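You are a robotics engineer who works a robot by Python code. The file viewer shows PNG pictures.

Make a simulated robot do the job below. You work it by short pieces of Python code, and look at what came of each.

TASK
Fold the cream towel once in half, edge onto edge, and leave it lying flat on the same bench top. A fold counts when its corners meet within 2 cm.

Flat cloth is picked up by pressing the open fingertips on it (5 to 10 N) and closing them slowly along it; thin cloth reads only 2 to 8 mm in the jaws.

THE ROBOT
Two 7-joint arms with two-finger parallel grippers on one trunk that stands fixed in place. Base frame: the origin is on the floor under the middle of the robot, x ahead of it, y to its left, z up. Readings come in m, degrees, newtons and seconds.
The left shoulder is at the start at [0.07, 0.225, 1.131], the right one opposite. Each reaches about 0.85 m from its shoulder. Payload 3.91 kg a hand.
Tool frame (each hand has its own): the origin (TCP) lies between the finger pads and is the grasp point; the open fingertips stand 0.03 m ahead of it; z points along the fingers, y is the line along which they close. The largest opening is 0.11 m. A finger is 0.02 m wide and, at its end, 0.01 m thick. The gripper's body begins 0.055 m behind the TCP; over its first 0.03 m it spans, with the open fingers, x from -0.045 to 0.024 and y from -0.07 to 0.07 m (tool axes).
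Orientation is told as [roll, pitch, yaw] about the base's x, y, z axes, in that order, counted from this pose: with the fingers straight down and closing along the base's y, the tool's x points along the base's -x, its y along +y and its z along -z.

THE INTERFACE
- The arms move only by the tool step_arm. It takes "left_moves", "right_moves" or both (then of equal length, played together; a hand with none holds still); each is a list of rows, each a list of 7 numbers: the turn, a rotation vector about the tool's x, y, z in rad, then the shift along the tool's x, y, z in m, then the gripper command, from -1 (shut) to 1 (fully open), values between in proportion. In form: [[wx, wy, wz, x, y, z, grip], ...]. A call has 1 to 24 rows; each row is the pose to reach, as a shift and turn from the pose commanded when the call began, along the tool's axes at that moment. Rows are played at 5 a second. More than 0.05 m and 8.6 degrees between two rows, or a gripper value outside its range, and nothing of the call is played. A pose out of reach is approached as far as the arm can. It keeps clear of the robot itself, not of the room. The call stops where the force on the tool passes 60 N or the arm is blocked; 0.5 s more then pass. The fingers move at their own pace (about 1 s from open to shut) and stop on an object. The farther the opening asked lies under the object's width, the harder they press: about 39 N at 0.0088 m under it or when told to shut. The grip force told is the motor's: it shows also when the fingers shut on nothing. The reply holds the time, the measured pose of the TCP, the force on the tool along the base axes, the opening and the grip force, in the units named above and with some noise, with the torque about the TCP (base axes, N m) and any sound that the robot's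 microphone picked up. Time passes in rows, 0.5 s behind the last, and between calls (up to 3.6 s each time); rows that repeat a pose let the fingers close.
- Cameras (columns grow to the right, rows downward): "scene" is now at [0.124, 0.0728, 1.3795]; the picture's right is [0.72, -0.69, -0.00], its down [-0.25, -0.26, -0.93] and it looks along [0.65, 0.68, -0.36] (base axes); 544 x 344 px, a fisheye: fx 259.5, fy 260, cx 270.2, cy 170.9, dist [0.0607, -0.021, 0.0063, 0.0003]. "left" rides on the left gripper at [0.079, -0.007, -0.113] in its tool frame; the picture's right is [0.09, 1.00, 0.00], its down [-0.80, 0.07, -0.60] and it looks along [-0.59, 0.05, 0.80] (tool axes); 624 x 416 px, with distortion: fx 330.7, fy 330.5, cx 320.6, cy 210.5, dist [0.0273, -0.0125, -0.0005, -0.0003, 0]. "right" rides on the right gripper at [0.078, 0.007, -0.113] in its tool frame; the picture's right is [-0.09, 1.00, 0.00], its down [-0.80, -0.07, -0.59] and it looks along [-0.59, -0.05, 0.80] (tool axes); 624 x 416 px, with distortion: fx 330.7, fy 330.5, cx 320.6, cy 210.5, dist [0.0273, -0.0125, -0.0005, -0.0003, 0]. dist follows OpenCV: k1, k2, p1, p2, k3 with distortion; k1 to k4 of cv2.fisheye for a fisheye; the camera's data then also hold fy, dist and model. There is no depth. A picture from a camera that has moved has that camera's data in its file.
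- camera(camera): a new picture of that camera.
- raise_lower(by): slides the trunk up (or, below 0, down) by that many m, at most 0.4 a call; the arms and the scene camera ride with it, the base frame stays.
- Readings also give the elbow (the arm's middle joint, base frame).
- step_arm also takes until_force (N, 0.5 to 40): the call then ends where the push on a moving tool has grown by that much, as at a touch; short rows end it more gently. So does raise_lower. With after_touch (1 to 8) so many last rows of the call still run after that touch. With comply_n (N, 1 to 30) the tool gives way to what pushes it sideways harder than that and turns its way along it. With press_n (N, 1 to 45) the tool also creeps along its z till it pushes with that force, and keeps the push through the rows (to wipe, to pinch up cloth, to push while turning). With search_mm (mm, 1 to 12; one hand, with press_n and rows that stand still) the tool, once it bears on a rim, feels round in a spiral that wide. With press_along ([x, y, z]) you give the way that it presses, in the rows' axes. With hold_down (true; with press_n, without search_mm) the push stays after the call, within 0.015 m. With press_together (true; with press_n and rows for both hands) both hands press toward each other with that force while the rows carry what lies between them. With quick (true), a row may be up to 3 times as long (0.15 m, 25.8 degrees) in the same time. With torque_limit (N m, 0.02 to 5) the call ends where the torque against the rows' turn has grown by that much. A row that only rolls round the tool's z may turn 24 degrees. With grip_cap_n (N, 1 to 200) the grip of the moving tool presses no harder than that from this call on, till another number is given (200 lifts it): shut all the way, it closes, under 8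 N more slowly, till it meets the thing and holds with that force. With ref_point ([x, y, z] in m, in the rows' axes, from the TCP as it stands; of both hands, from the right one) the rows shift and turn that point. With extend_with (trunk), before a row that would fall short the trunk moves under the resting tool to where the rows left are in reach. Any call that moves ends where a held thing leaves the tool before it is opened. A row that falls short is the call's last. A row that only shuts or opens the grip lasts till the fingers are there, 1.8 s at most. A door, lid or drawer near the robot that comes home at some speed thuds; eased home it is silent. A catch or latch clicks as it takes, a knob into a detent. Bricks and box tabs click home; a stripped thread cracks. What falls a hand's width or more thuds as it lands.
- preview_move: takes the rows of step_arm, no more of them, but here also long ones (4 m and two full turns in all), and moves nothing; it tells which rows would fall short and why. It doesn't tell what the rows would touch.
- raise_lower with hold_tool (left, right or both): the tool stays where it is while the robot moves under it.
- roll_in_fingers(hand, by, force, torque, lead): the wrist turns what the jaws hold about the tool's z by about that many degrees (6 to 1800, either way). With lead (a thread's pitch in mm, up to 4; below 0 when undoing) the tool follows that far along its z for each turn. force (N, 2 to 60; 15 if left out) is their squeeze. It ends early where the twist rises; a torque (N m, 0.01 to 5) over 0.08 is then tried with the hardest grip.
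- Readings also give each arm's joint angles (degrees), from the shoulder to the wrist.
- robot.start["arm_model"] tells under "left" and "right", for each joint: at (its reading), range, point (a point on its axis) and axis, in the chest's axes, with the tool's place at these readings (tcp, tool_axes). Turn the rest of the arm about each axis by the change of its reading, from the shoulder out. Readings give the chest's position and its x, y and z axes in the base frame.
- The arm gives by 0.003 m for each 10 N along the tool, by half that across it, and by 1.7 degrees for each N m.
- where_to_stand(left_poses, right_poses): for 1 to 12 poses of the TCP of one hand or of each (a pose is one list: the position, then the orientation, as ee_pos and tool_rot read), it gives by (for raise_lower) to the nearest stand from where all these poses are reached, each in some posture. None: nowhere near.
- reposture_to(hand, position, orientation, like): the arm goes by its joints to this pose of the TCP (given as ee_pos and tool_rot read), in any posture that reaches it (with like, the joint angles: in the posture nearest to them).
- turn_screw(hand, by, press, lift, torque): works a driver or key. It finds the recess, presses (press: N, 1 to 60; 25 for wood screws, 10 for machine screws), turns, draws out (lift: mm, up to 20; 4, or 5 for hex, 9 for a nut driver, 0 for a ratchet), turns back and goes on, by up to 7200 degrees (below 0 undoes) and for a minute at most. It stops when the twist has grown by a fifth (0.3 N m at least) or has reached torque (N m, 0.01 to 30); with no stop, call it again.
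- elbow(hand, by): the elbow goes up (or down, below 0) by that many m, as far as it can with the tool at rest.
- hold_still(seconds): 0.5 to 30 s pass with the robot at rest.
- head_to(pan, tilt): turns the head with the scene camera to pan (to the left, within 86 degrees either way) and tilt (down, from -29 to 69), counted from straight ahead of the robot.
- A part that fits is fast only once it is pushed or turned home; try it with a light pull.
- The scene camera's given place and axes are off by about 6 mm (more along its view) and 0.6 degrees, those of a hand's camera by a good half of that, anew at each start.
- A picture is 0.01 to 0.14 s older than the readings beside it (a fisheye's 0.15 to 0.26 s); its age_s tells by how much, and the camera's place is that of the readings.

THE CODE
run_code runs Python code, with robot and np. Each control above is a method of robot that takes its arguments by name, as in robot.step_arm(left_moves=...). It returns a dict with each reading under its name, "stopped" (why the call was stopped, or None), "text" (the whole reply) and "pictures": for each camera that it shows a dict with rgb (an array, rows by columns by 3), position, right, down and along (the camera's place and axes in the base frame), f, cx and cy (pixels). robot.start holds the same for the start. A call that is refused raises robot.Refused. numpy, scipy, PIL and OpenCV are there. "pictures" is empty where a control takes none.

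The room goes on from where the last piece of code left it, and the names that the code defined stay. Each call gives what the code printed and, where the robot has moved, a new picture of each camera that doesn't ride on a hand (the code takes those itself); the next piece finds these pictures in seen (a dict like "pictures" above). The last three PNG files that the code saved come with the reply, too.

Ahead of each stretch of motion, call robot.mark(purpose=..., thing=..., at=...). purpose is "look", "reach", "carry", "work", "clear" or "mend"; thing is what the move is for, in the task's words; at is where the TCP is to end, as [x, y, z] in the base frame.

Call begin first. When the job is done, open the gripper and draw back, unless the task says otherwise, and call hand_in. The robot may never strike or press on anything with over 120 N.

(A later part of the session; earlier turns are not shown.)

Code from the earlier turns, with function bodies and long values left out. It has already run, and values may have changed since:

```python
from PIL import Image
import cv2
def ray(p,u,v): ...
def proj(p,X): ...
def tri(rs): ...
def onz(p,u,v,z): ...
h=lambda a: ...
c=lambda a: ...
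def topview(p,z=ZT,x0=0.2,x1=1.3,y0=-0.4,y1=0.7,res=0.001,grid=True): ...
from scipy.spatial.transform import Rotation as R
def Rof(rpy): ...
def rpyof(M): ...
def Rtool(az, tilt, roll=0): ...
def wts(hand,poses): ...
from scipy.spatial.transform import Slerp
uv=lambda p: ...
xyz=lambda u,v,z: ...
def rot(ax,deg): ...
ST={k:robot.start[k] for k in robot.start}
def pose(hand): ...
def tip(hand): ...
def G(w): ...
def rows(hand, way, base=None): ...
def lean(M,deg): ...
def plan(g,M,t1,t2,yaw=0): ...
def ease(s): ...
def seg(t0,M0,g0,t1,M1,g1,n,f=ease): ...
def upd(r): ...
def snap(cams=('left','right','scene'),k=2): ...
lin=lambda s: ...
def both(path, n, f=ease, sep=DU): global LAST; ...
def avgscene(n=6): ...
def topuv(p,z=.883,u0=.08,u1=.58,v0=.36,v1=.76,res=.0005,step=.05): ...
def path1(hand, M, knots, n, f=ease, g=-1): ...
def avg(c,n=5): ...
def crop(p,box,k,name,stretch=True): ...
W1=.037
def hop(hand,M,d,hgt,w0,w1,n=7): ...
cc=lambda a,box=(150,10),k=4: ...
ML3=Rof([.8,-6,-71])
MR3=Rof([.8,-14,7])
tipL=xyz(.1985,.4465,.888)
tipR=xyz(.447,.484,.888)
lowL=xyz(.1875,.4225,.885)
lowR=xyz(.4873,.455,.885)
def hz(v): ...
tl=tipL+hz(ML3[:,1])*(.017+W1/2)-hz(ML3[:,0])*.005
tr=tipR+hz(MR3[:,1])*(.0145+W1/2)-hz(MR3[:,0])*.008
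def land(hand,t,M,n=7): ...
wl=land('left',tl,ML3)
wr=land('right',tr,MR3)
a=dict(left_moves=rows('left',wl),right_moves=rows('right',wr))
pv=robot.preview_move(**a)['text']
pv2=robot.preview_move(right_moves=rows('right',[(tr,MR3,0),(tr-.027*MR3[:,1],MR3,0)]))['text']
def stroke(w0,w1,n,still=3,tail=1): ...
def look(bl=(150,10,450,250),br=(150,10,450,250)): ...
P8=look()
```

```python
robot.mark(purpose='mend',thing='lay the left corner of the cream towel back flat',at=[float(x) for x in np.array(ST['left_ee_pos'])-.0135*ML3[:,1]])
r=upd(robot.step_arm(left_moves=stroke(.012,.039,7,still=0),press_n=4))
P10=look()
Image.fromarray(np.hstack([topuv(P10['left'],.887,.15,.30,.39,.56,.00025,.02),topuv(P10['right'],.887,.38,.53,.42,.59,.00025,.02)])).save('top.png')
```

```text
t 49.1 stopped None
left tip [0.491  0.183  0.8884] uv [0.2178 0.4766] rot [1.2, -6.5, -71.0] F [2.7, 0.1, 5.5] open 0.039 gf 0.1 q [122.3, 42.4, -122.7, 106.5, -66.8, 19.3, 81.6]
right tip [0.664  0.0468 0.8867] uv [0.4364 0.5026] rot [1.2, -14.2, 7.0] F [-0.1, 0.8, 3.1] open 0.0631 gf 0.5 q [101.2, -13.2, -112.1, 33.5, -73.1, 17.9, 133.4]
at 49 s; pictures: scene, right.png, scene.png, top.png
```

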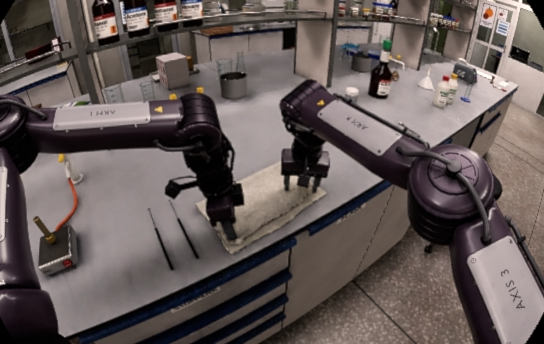

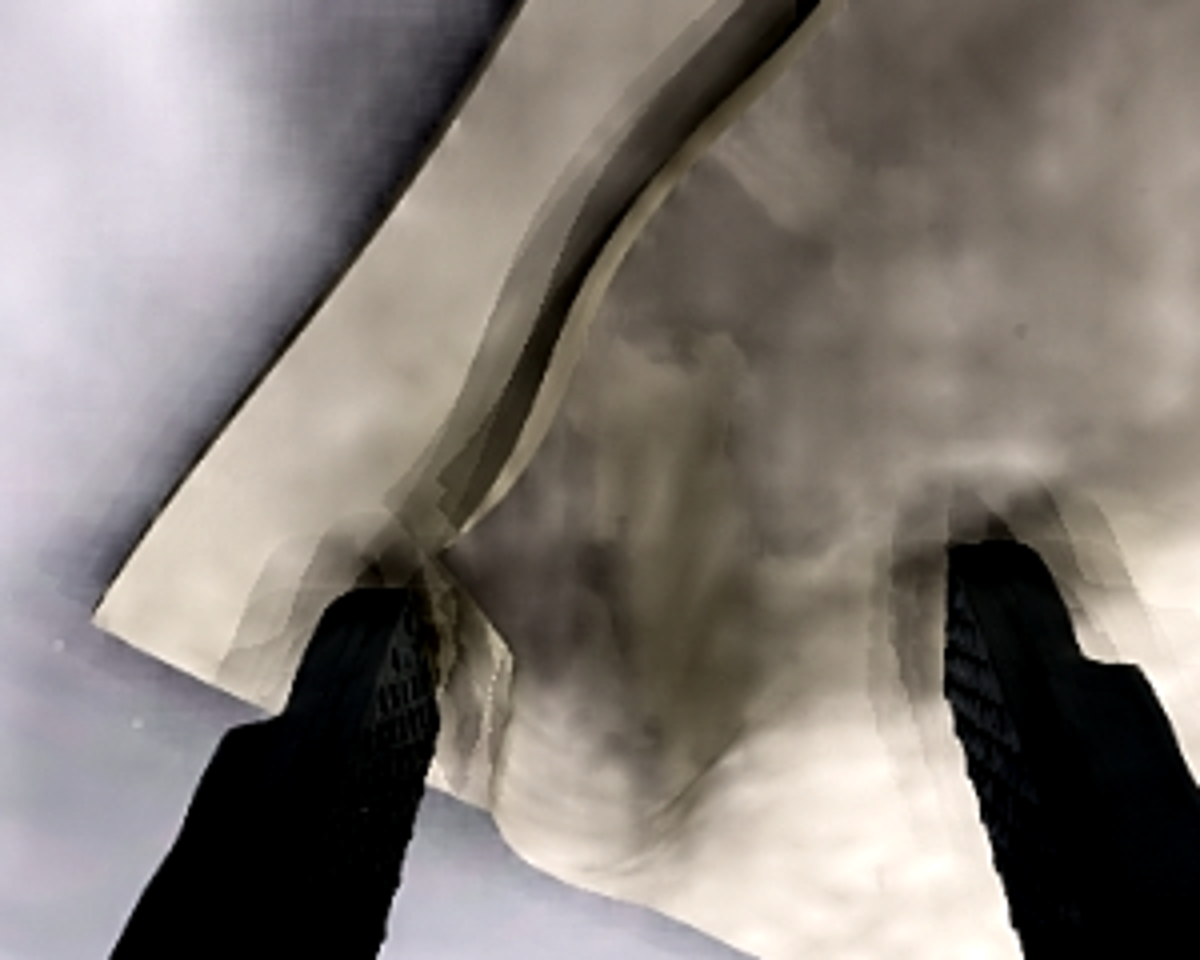

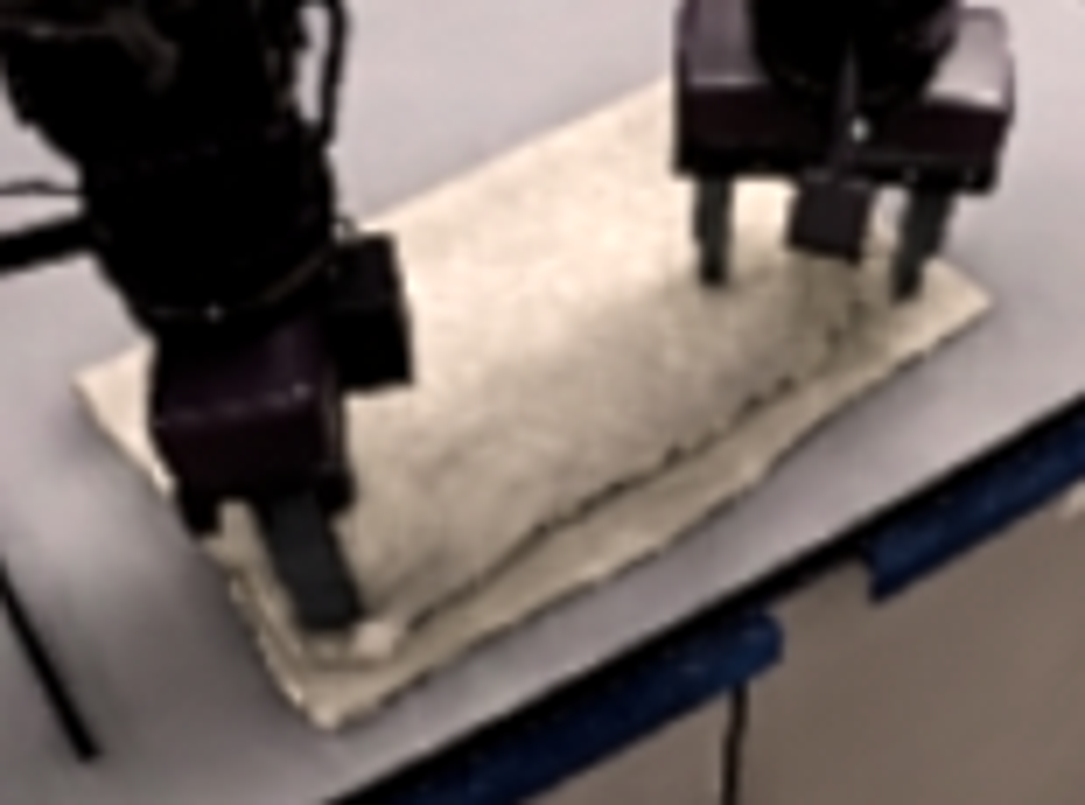

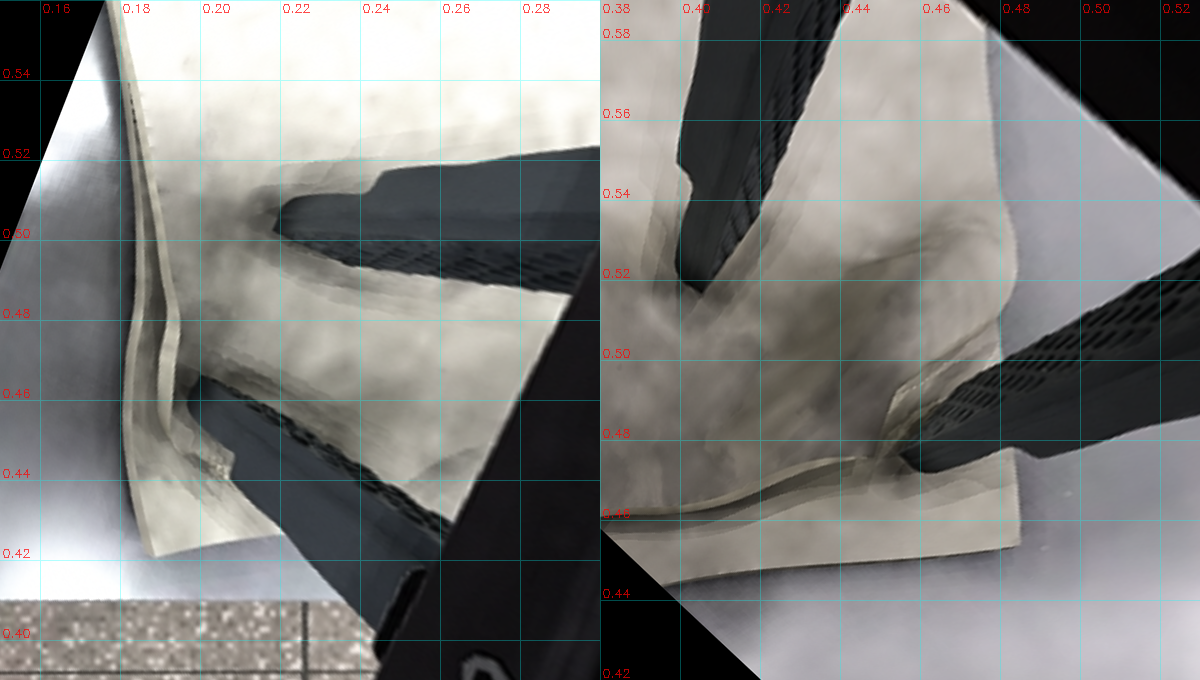

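```python
MR4=Rof([.8,-12,10]);W2=.04
fo=xyz(.4387,.4885,0)-hz(MR4[:,0])*.003
tr=fo+hz(MR4[:,1])*(.005+W2/2);tr[2]=.8865
print(uv(tr),uv(tip('right')))
t0=tip('right');sl=Slerp([0,1],R.from_matrix([pose('right')[1],MR4]))
S=[0,.0,.25,.7,1,1];H=[.008,.018,.025,.027,.026,.024]
wr=[(np.r_[(t0+(tr-t0)*s)[:2],t0[2]+hh],sl(s).as_matrix(),G(.063+(W2-.063)*s)) for s,hh in zip(S,H)]
a=dict(right_moves=rows('right',wr))
pv=robot.preview_move(right_moves=rows('right',wr+[(tr,MR4,0),(tr-.025*MR4[:,1],MR4,0)]))['text'];print(pv)
if pv.startswith('every row'):
    robot.mark(purpose='mend',thing='gathered right top corner of the cream towel',at=[float(x) for x in tr-.03*MR4[:,2]])
    r=upd(robot.step_arm(**a))
    P11=look()
    im=topuv(P11['right'],.888,.36,.53,.42,.59,.0002,.02)
    f0=tip('right')-hz(MR4[:,1])*(W2/2)
    q=[uv(f0+hz(MR4[:,0])*a_-hz(MR4[:,1])*b_) for a_,b_ in[(-.01,0),(.01,0),(.01,.01),(-.01,.01)]]
    cv2.polylines(im,[np.array([[(p[0]-.36)/.0002,(.59-p[1])/.0002] for p in q],np.int32)],True,(255,0,0),1)
    Image.fromarray(im).save('top.png')
```

```text
[0.41990038 0.50523735 0.8865    ] [0.43643051 0.50264435 0.88672302]
every row is in reach
t 51.5 stopped None
left tip [0.4917 0.1836 0.8887] uv [0.2178 0.4775] rot [1.1, -6.5, -71.0] F [0.9, 0.0, 3.8] open 0.0389 gf 0.1 q [122.1, 42.5, -122.8, 106.7, -66.7, 19.1, 81.7]
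right tip [0.6538 0.0585 0.9091] uv [0.421  0.5037] rot [0.7, -11.9, 9.7] F [1.0, -0.6, -0.9] open 0.0398 gf 0.0 q [105.1, -17.2, -120.2, 32.2, -72.4, 29.4, 134.0]
at 51 s; pictures: scene, right.png, scene.png, top.png
```

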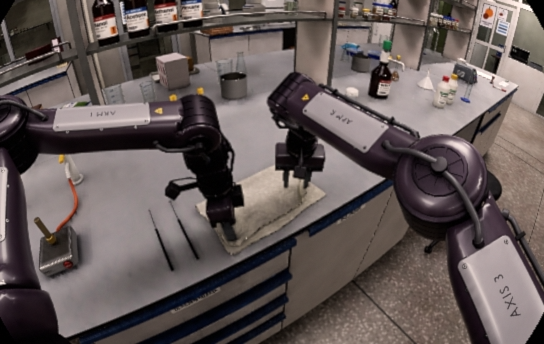

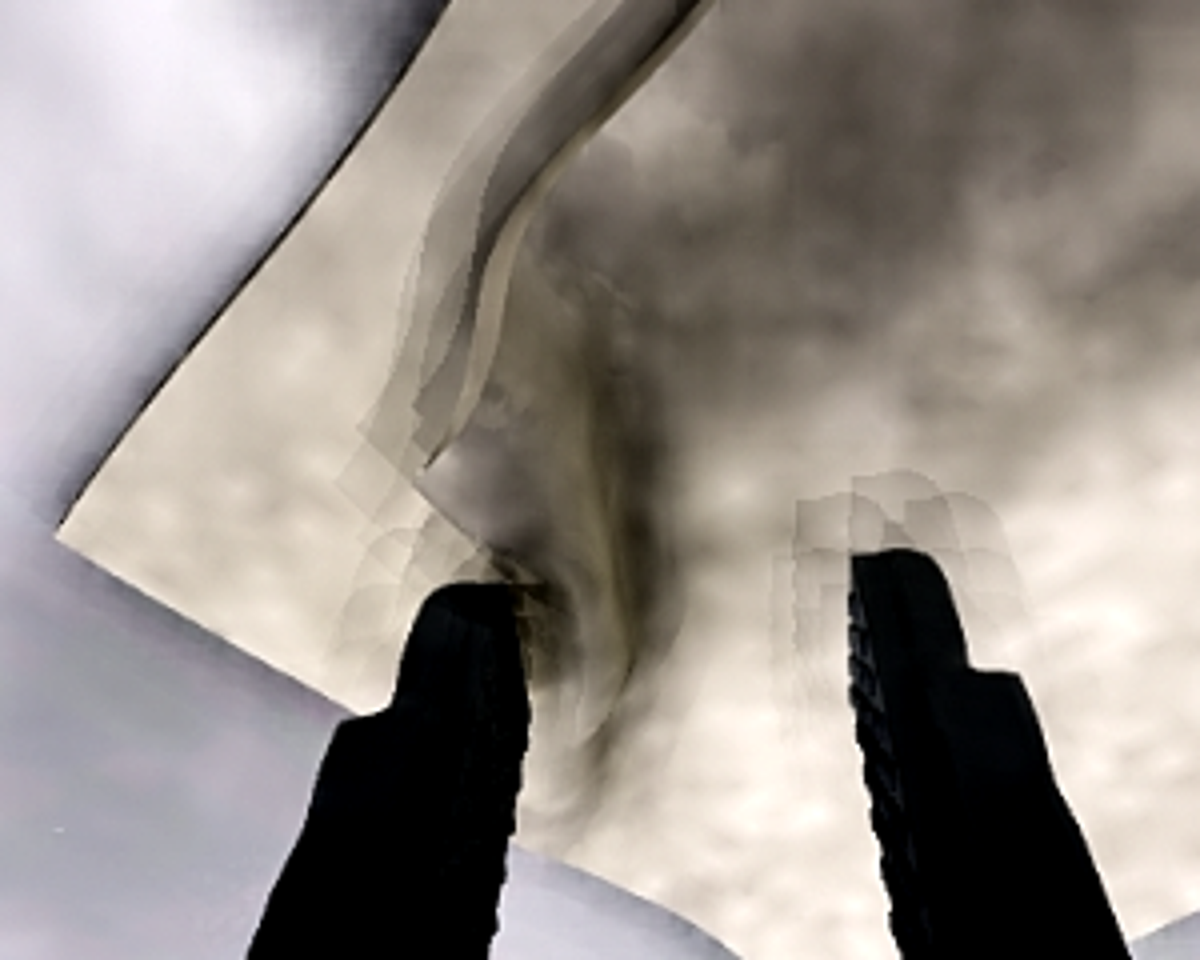

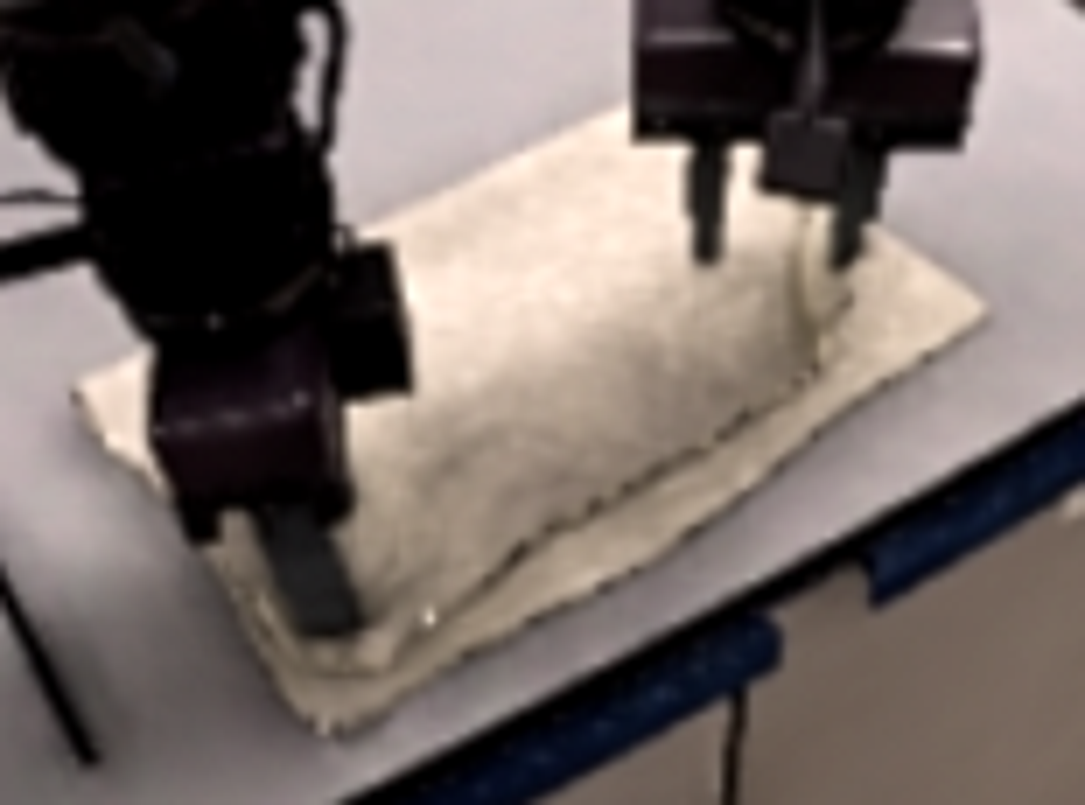

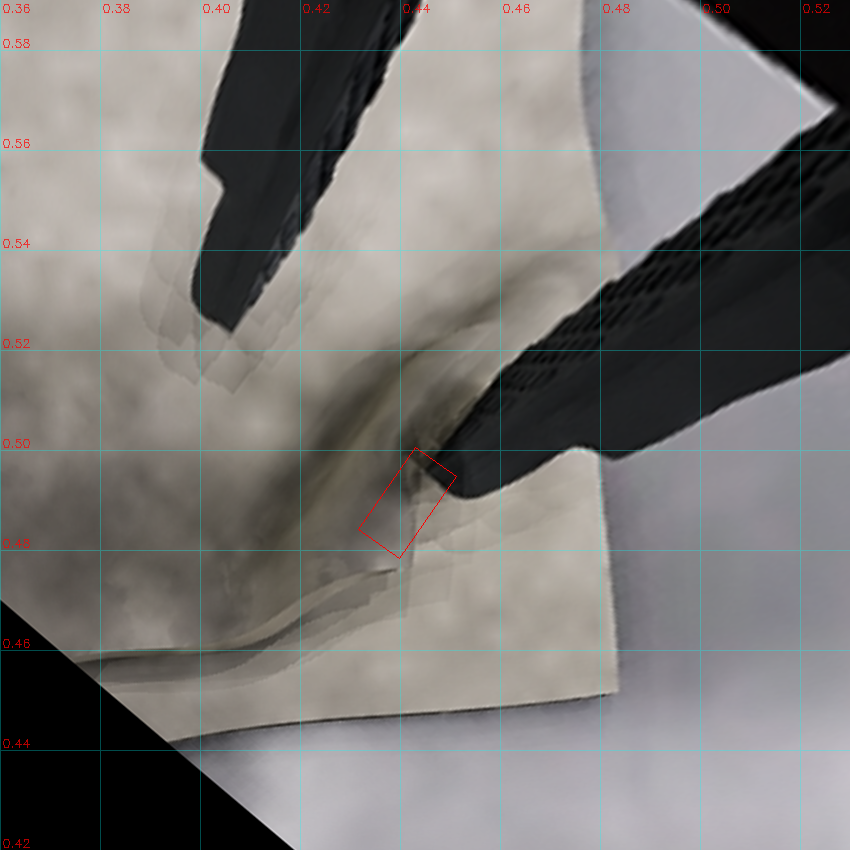

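```python
fo=xyz(.4268,.4884,0)
tr=fo+hz(MR4[:,1])*(.005+W2/2);tr[2]=.8855
t0=tip('right')
S=[0,.15,.4,.65,.85,1,1];Hh=[.22,.42,.6,.74,.84,.92,1]
wr=[(np.r_[(t0+(tr-t0)*s)[:2],t0[2]+(tr[2]-t0[2])*hh],MR4,G(W2)) for s,hh in zip(S,Hh)]
a=dict(right_moves=rows('right',wr))
pv=robot.preview_move(**a)['text'];print(pv)
if pv.startswith('every row'):
    robot.mark(purpose='mend',thing='gathered right top corner of the cream towel',at=[float(x) for x in tr-.03*MR4[:,2]])
    r=upd(robot.step_arm(until_force=4,**a));print(ST['right_moment'])
    P12=look()
```

```text
every row is in reach
t 53.5 stopped stopped in row 7 (right hand): the force on the tool changed by as much as was asked; the commanded pose now lies on the row's line, as far along as the tool got
left tip [0.4913 0.1828 0.8884] uv [0.2181 0.4767] rot [1.0, -6.6, -71.0] F [0.2, 0.7, 1.3] open 0.0391 gf 0.0 q [122.1, 42.4, -122.7, 106.6, -66.8, 19.2, 81.6]
right tip [0.6443 0.0678 0.8914] uv [0.4076 0.5035] rot [0.6, -12.0, 10.2] F [1.4, -0.2, 2.3] open 0.0398 gf 0.3 q [103.9, -16.1, -117.7, 36.0, -71.6, 25.1, 136.0]
[-0.09, -0.05, -0.04]
at 53 s; pictures: scene, left.png, right.png, scene.png
```

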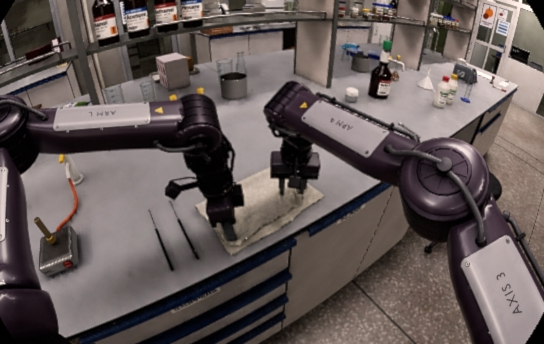

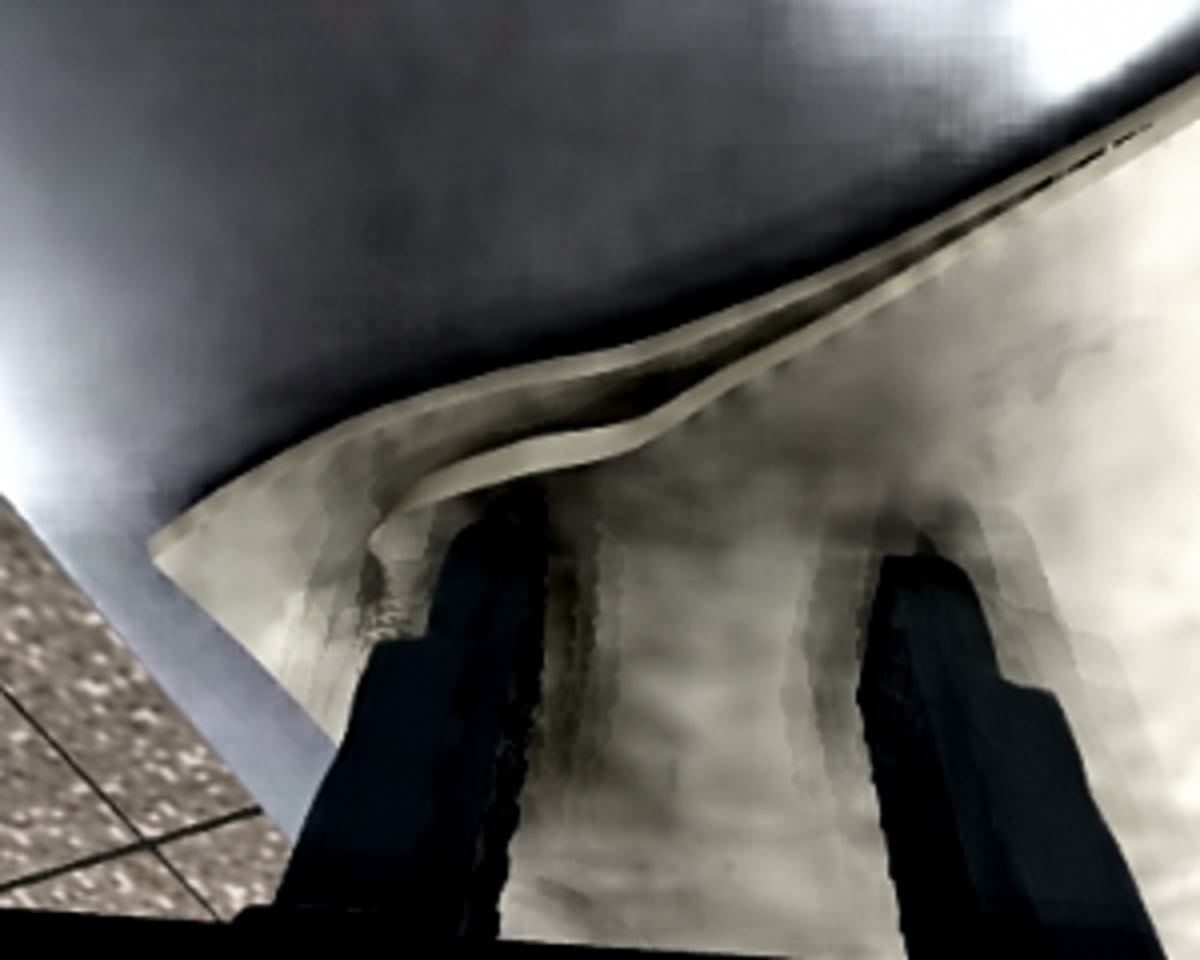

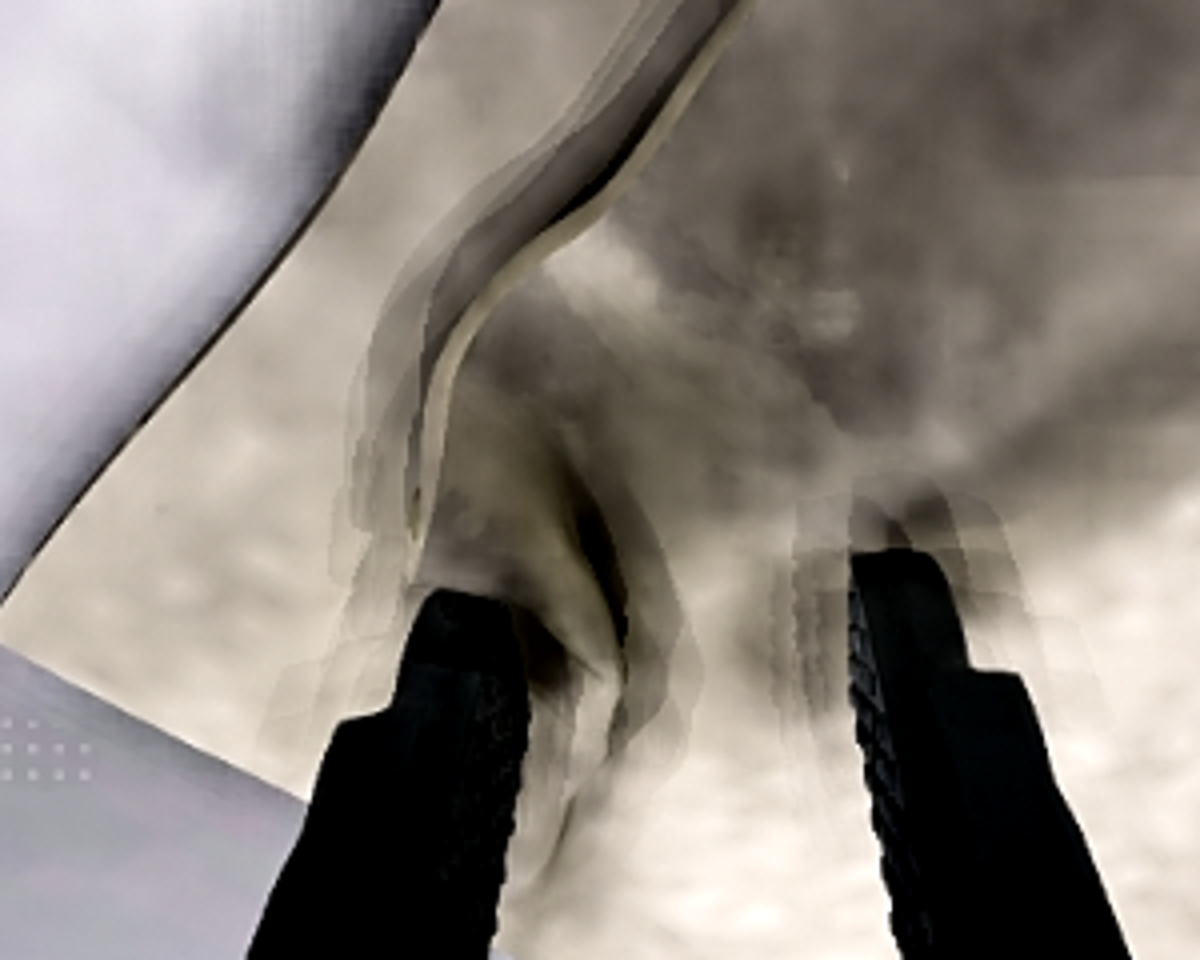

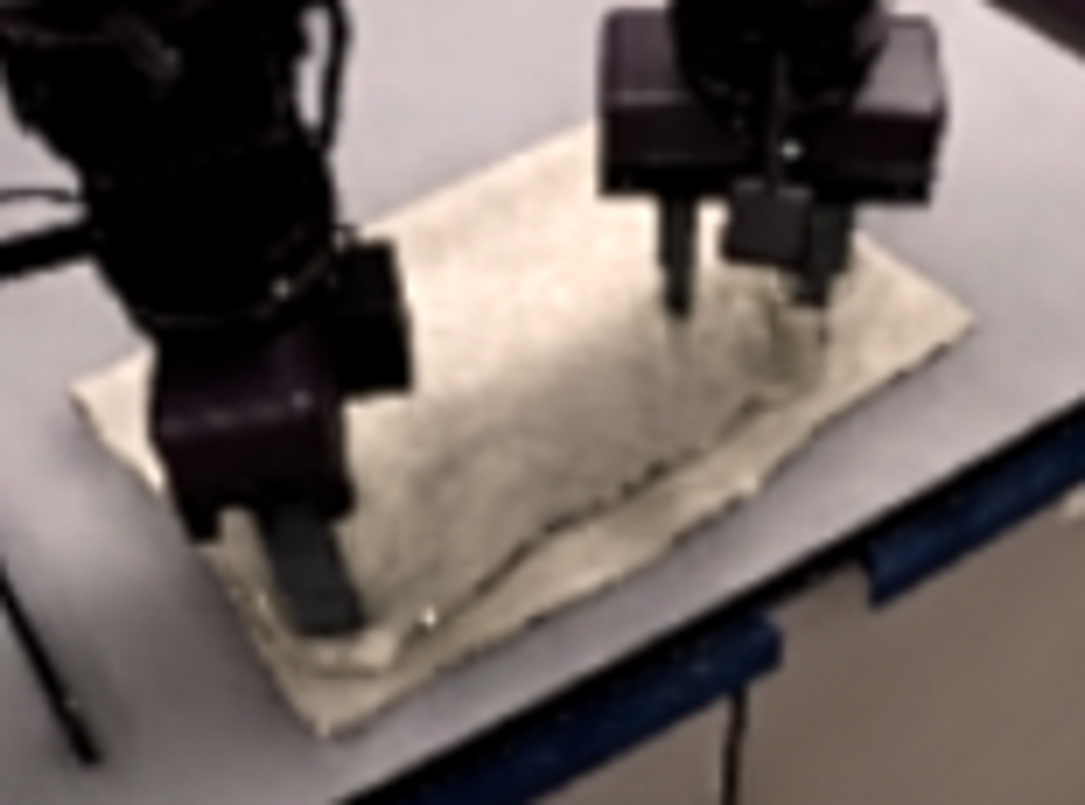

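```python
robot.mark(purpose='mend',thing='stroke the right top corner of the cream towel flat',at=[float(x) for x in np.array(ST['right_ee_pos'])-.014*MR4[:,1]])
r=upd(robot.step_arm(right_moves=stroke(W2,.068,7,still=3),press_n=6));print(ST['right_moment'])
P13=look(br=(120,10,450,250))
```

```text
t 55.8 stopped None
left tip [0.4914 0.1831 0.8884] uv [0.218  0.4769] rot [1.1, -6.7, -71.0] F [1.1, -0.7, 2.3] open 0.0391 gf 0.1 q [122.1, 42.4, -122.7, 106.5, -66.7, 19.1, 81.6]
right tip [0.6452 0.0582 0.8898] uv [0.4151 0.4974] rot [0.5, -12.3, 10.6] F [-1.3, 2.8, 6.2] open 0.0672 gf 0.1 q [104.0, -13.1, -116.2, 39.6, -71.1, 23.0, 136.0]
[-0.09, 0.03, -0.05]
at 56 s; pictures: scene, left.png, right.png, scene.png
```

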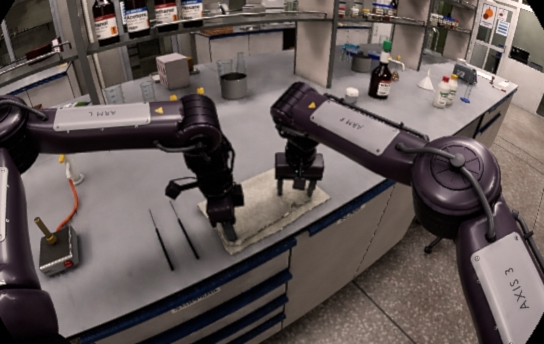

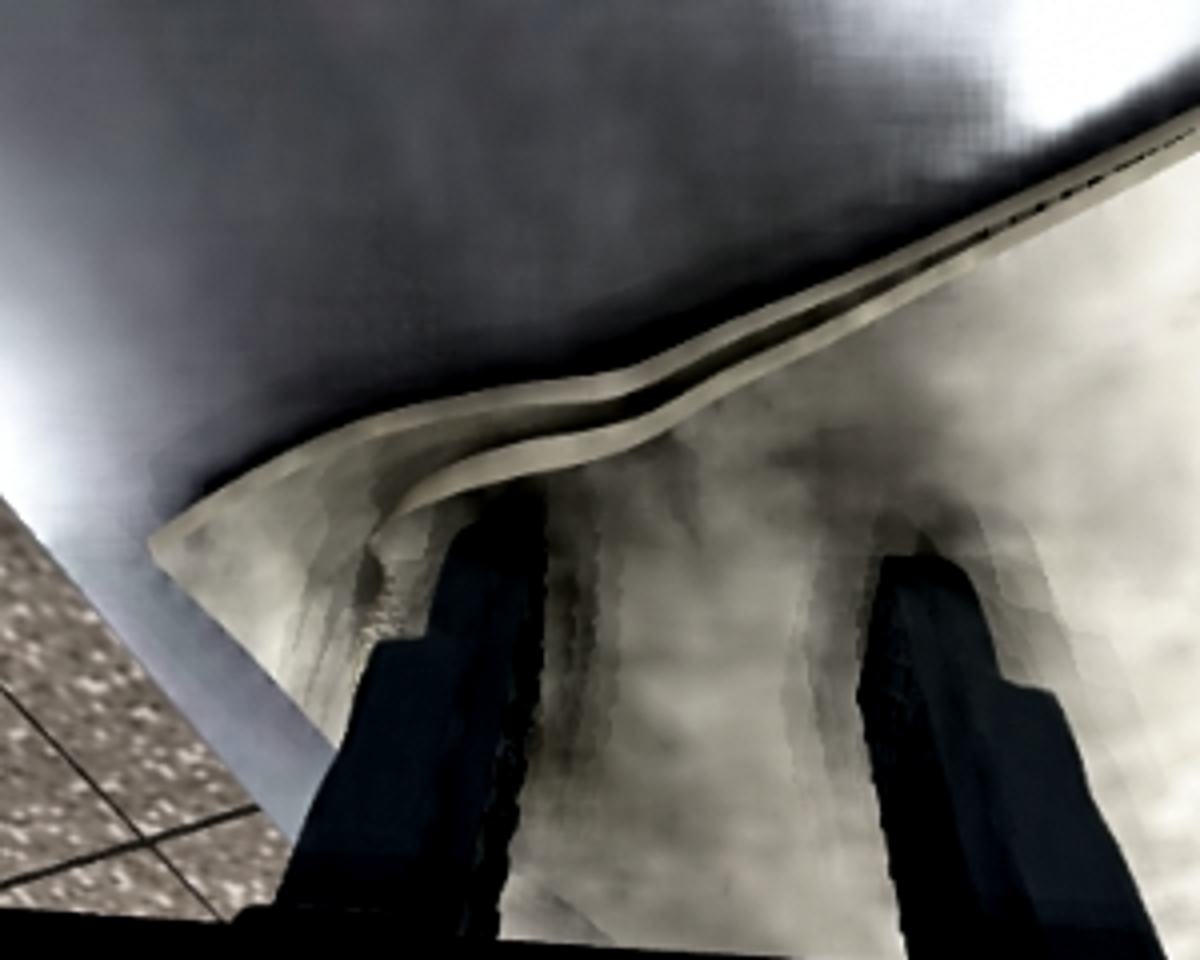

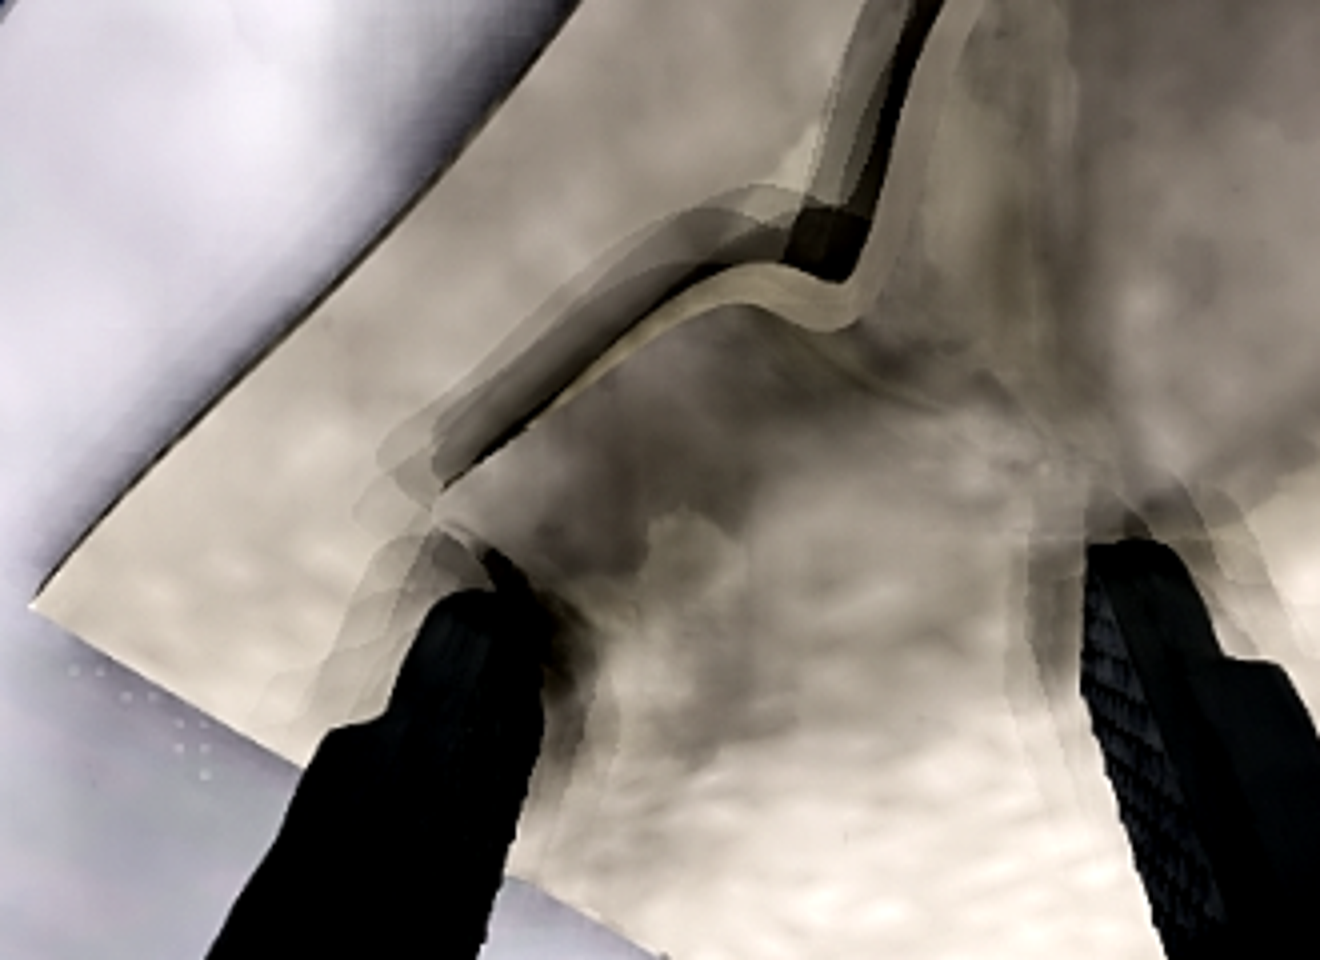

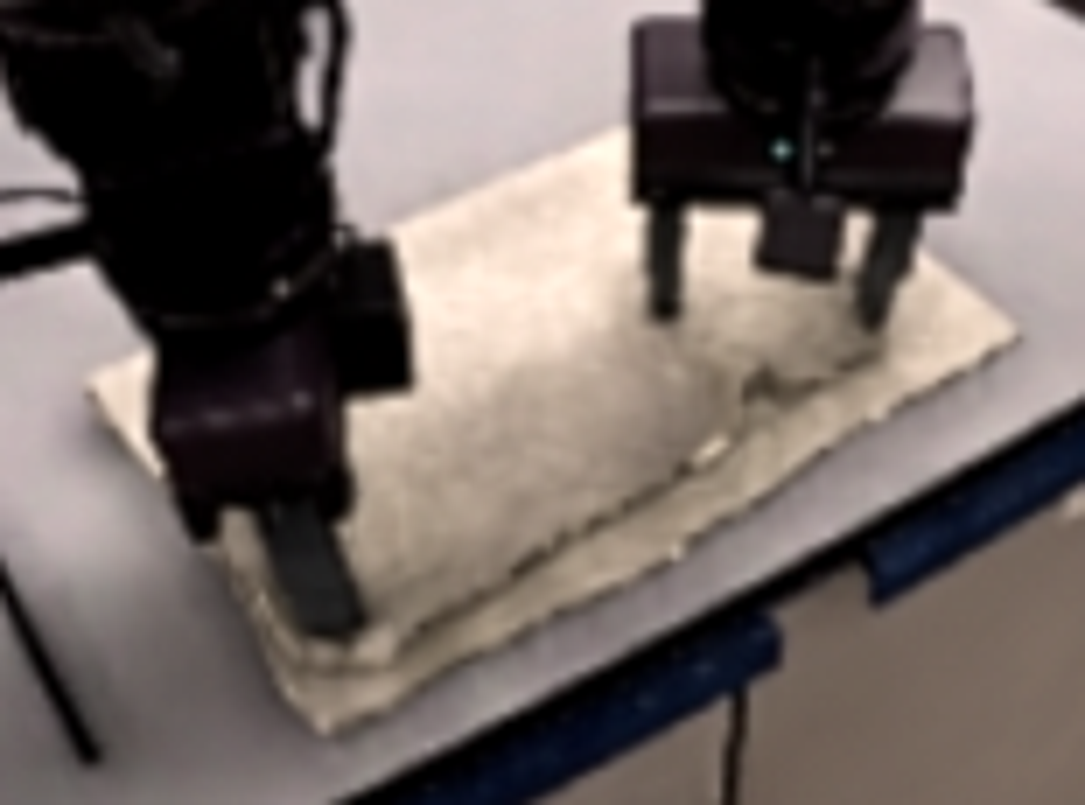

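```python
b=(120,10)
tR=onz(P13['right'],*cc((435,510),b),.889);lR=onz(P13['right'],*cc((30,607),b),.885)
print(uv(tR).round(4),uv(lR).round(4),uv(lR-tR).round(4))
Image.fromarray(topuv(P13['right'],.887,.30,.55,.40,.66,.00025,.02)).save('top.png')
Image.fromarray(topuv(P13['scene'],.887)).save('top2.png')
Image.fromarray(P13['right']['rgb']).resize((1248,832),Image.LANCZOS).save('right.png')
```

```text
[0.4361 0.4571 0.889 ] [0.4875 0.4364 0.885 ] [ 0.0514 -0.0208 -0.004 ]
at 56 s; pictures: top.png, top2.png, right.png
```

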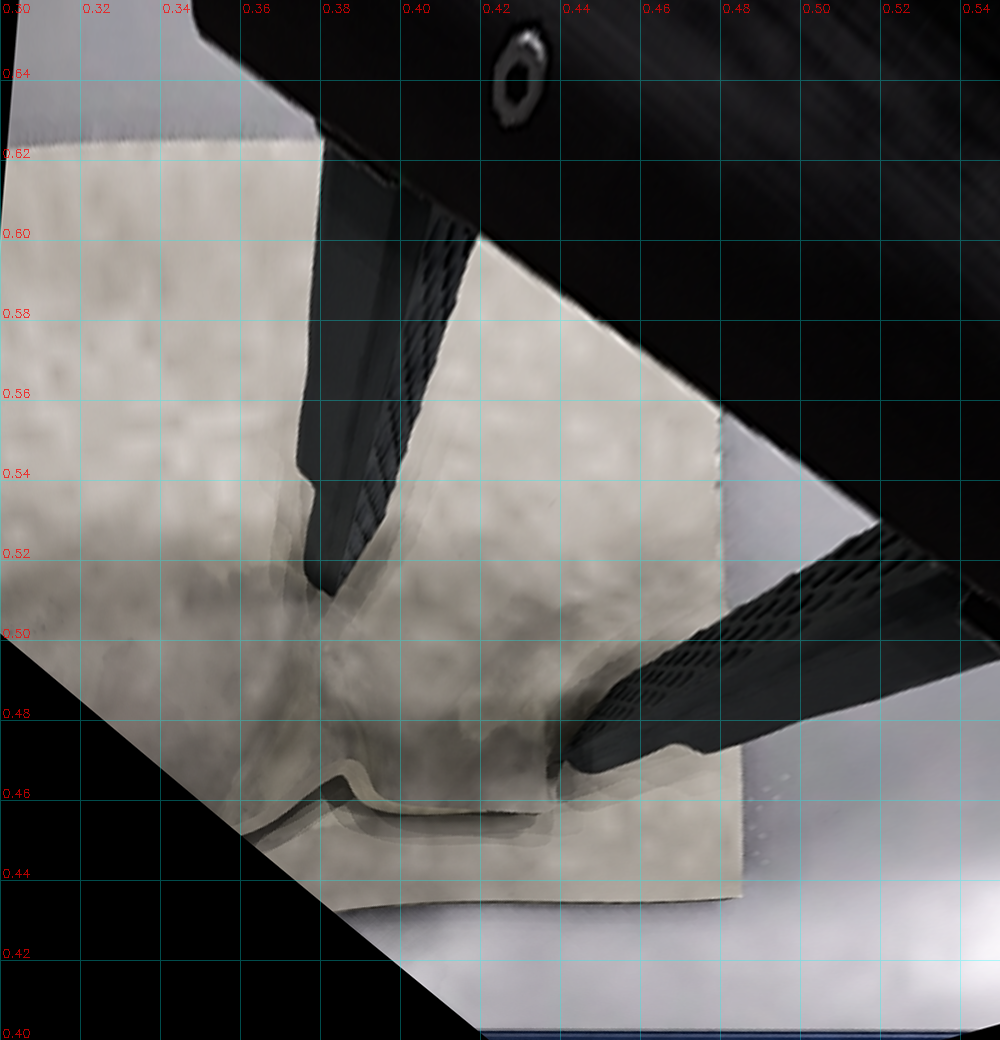

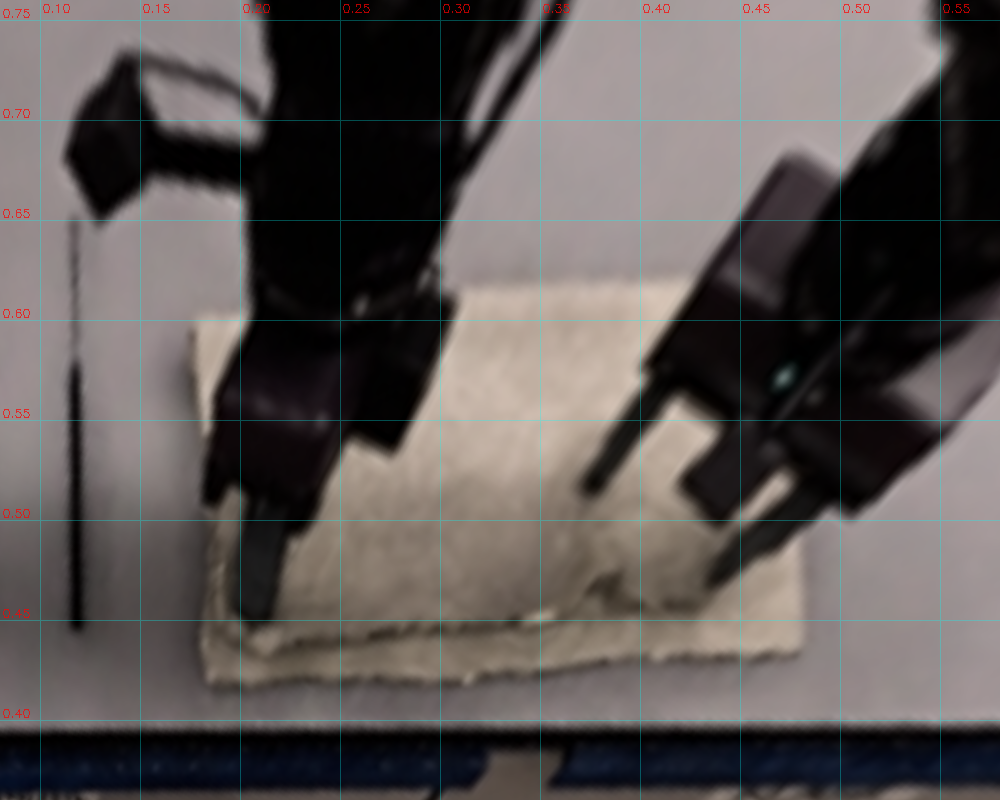

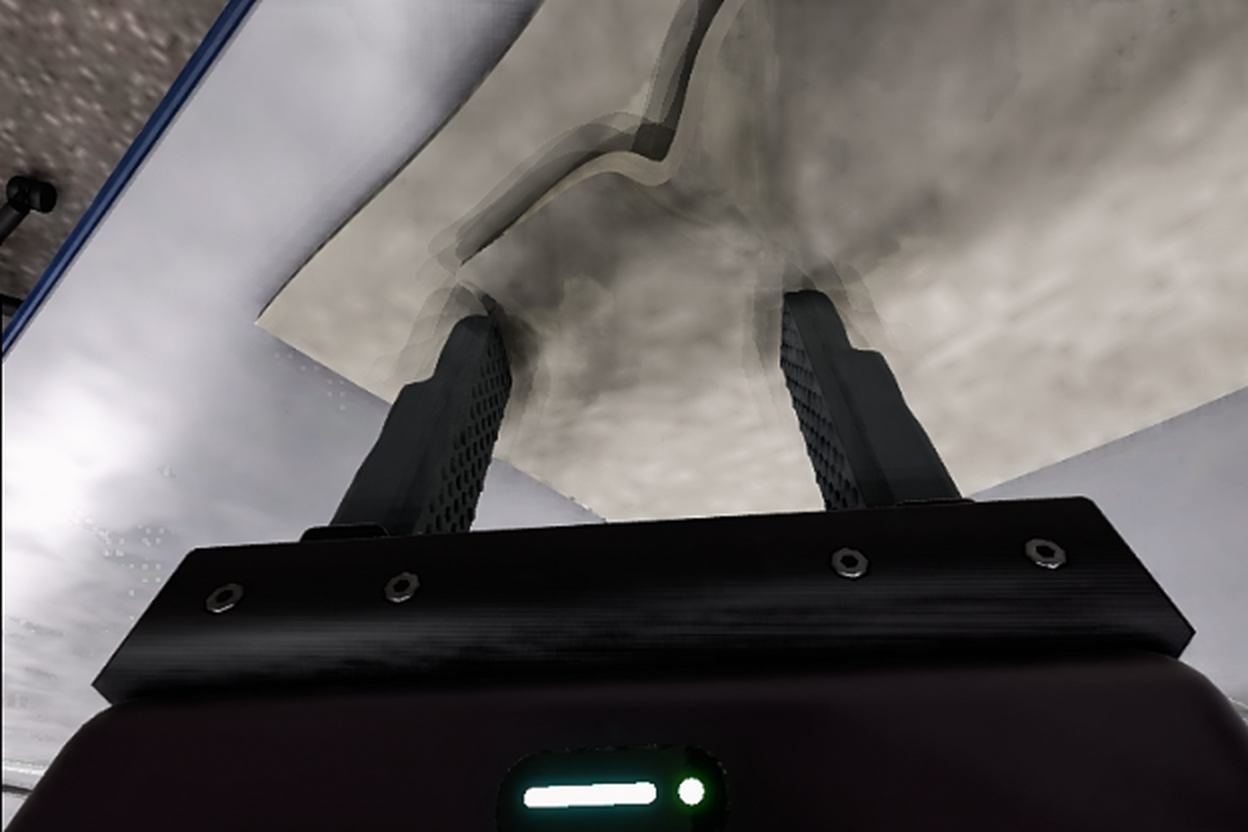

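```python
W3=.056
ML5=Rof([2.5,-6,-80]);MR5=Rof([2.5,-12,5])
fl=xyz(.196,.432,0);fr=xyz(.470,.455,0)
tl=fl+hz(ML5[:,1])*(.005+W3/2);tl[2]=.92
tr=fr+hz(MR5[:,1])*(.005+W3/2);tr[2]=.92
def hop2(hand,t,M,w0,w1,S=(0,.05,.3,.65,.92,1),H=(.25,.55,.8,.93,1,1)):
    t0=tip(hand);sl=Slerp([0,1],R.from_matrix([pose(hand)[1],M]))
    return [(np.r_[(t0+(t-t0)*s)[:2],t0[2]+(t[2]-t0[2])*hh],sl(s).as_matrix(),G(w0+(w1-w0)*(0 if s<.2 else .35 if s<.5 else .7 if s<.8 else 1))) for s,hh in zip(S,H)]
a=dict(left_moves=rows('left',hop2('left',tl,ML5,.039,W3)),right_moves=rows('right',hop2('right',tr,MR5,.068,W3)))
pv=robot.preview_move(**a)['text'];print(pv)
if pv.startswith('every row'):
    robot.mark(purpose='mend',thing='tucked top corners of the cream towel',at=[float(x) for x in tl-.03*ML5[:,2]])
    r=upd(robot.step_arm(**a))
    P14=look((180,0,480,240),(180,0,480,240))
```

```text
every row is in reach
t 57.9 stopped None
left tip [0.4746 0.1717 0.9206] uv [0.2142 0.457 ] rot [2.2, -5.7, -80.1] F [-0.1, 0.6, -0.3] open 0.0561 gf 0.0 q [126.1, 42.2, -120.4, 110.1, -70.0, 21.7, 76.1]
right tip [0.6514 0.0187 0.9183] uv [0.4474 0.4738] rot [2.6, -11.8, 4.8] F [0.5, 0.2, -0.3] open 0.0553 gf 0.1 q [106.6, -5.7, -112.1, 44.7, -74.1, 21.6, 137.9]
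at 58 s; pictures: scene, left.png, right.png, scene.png
```

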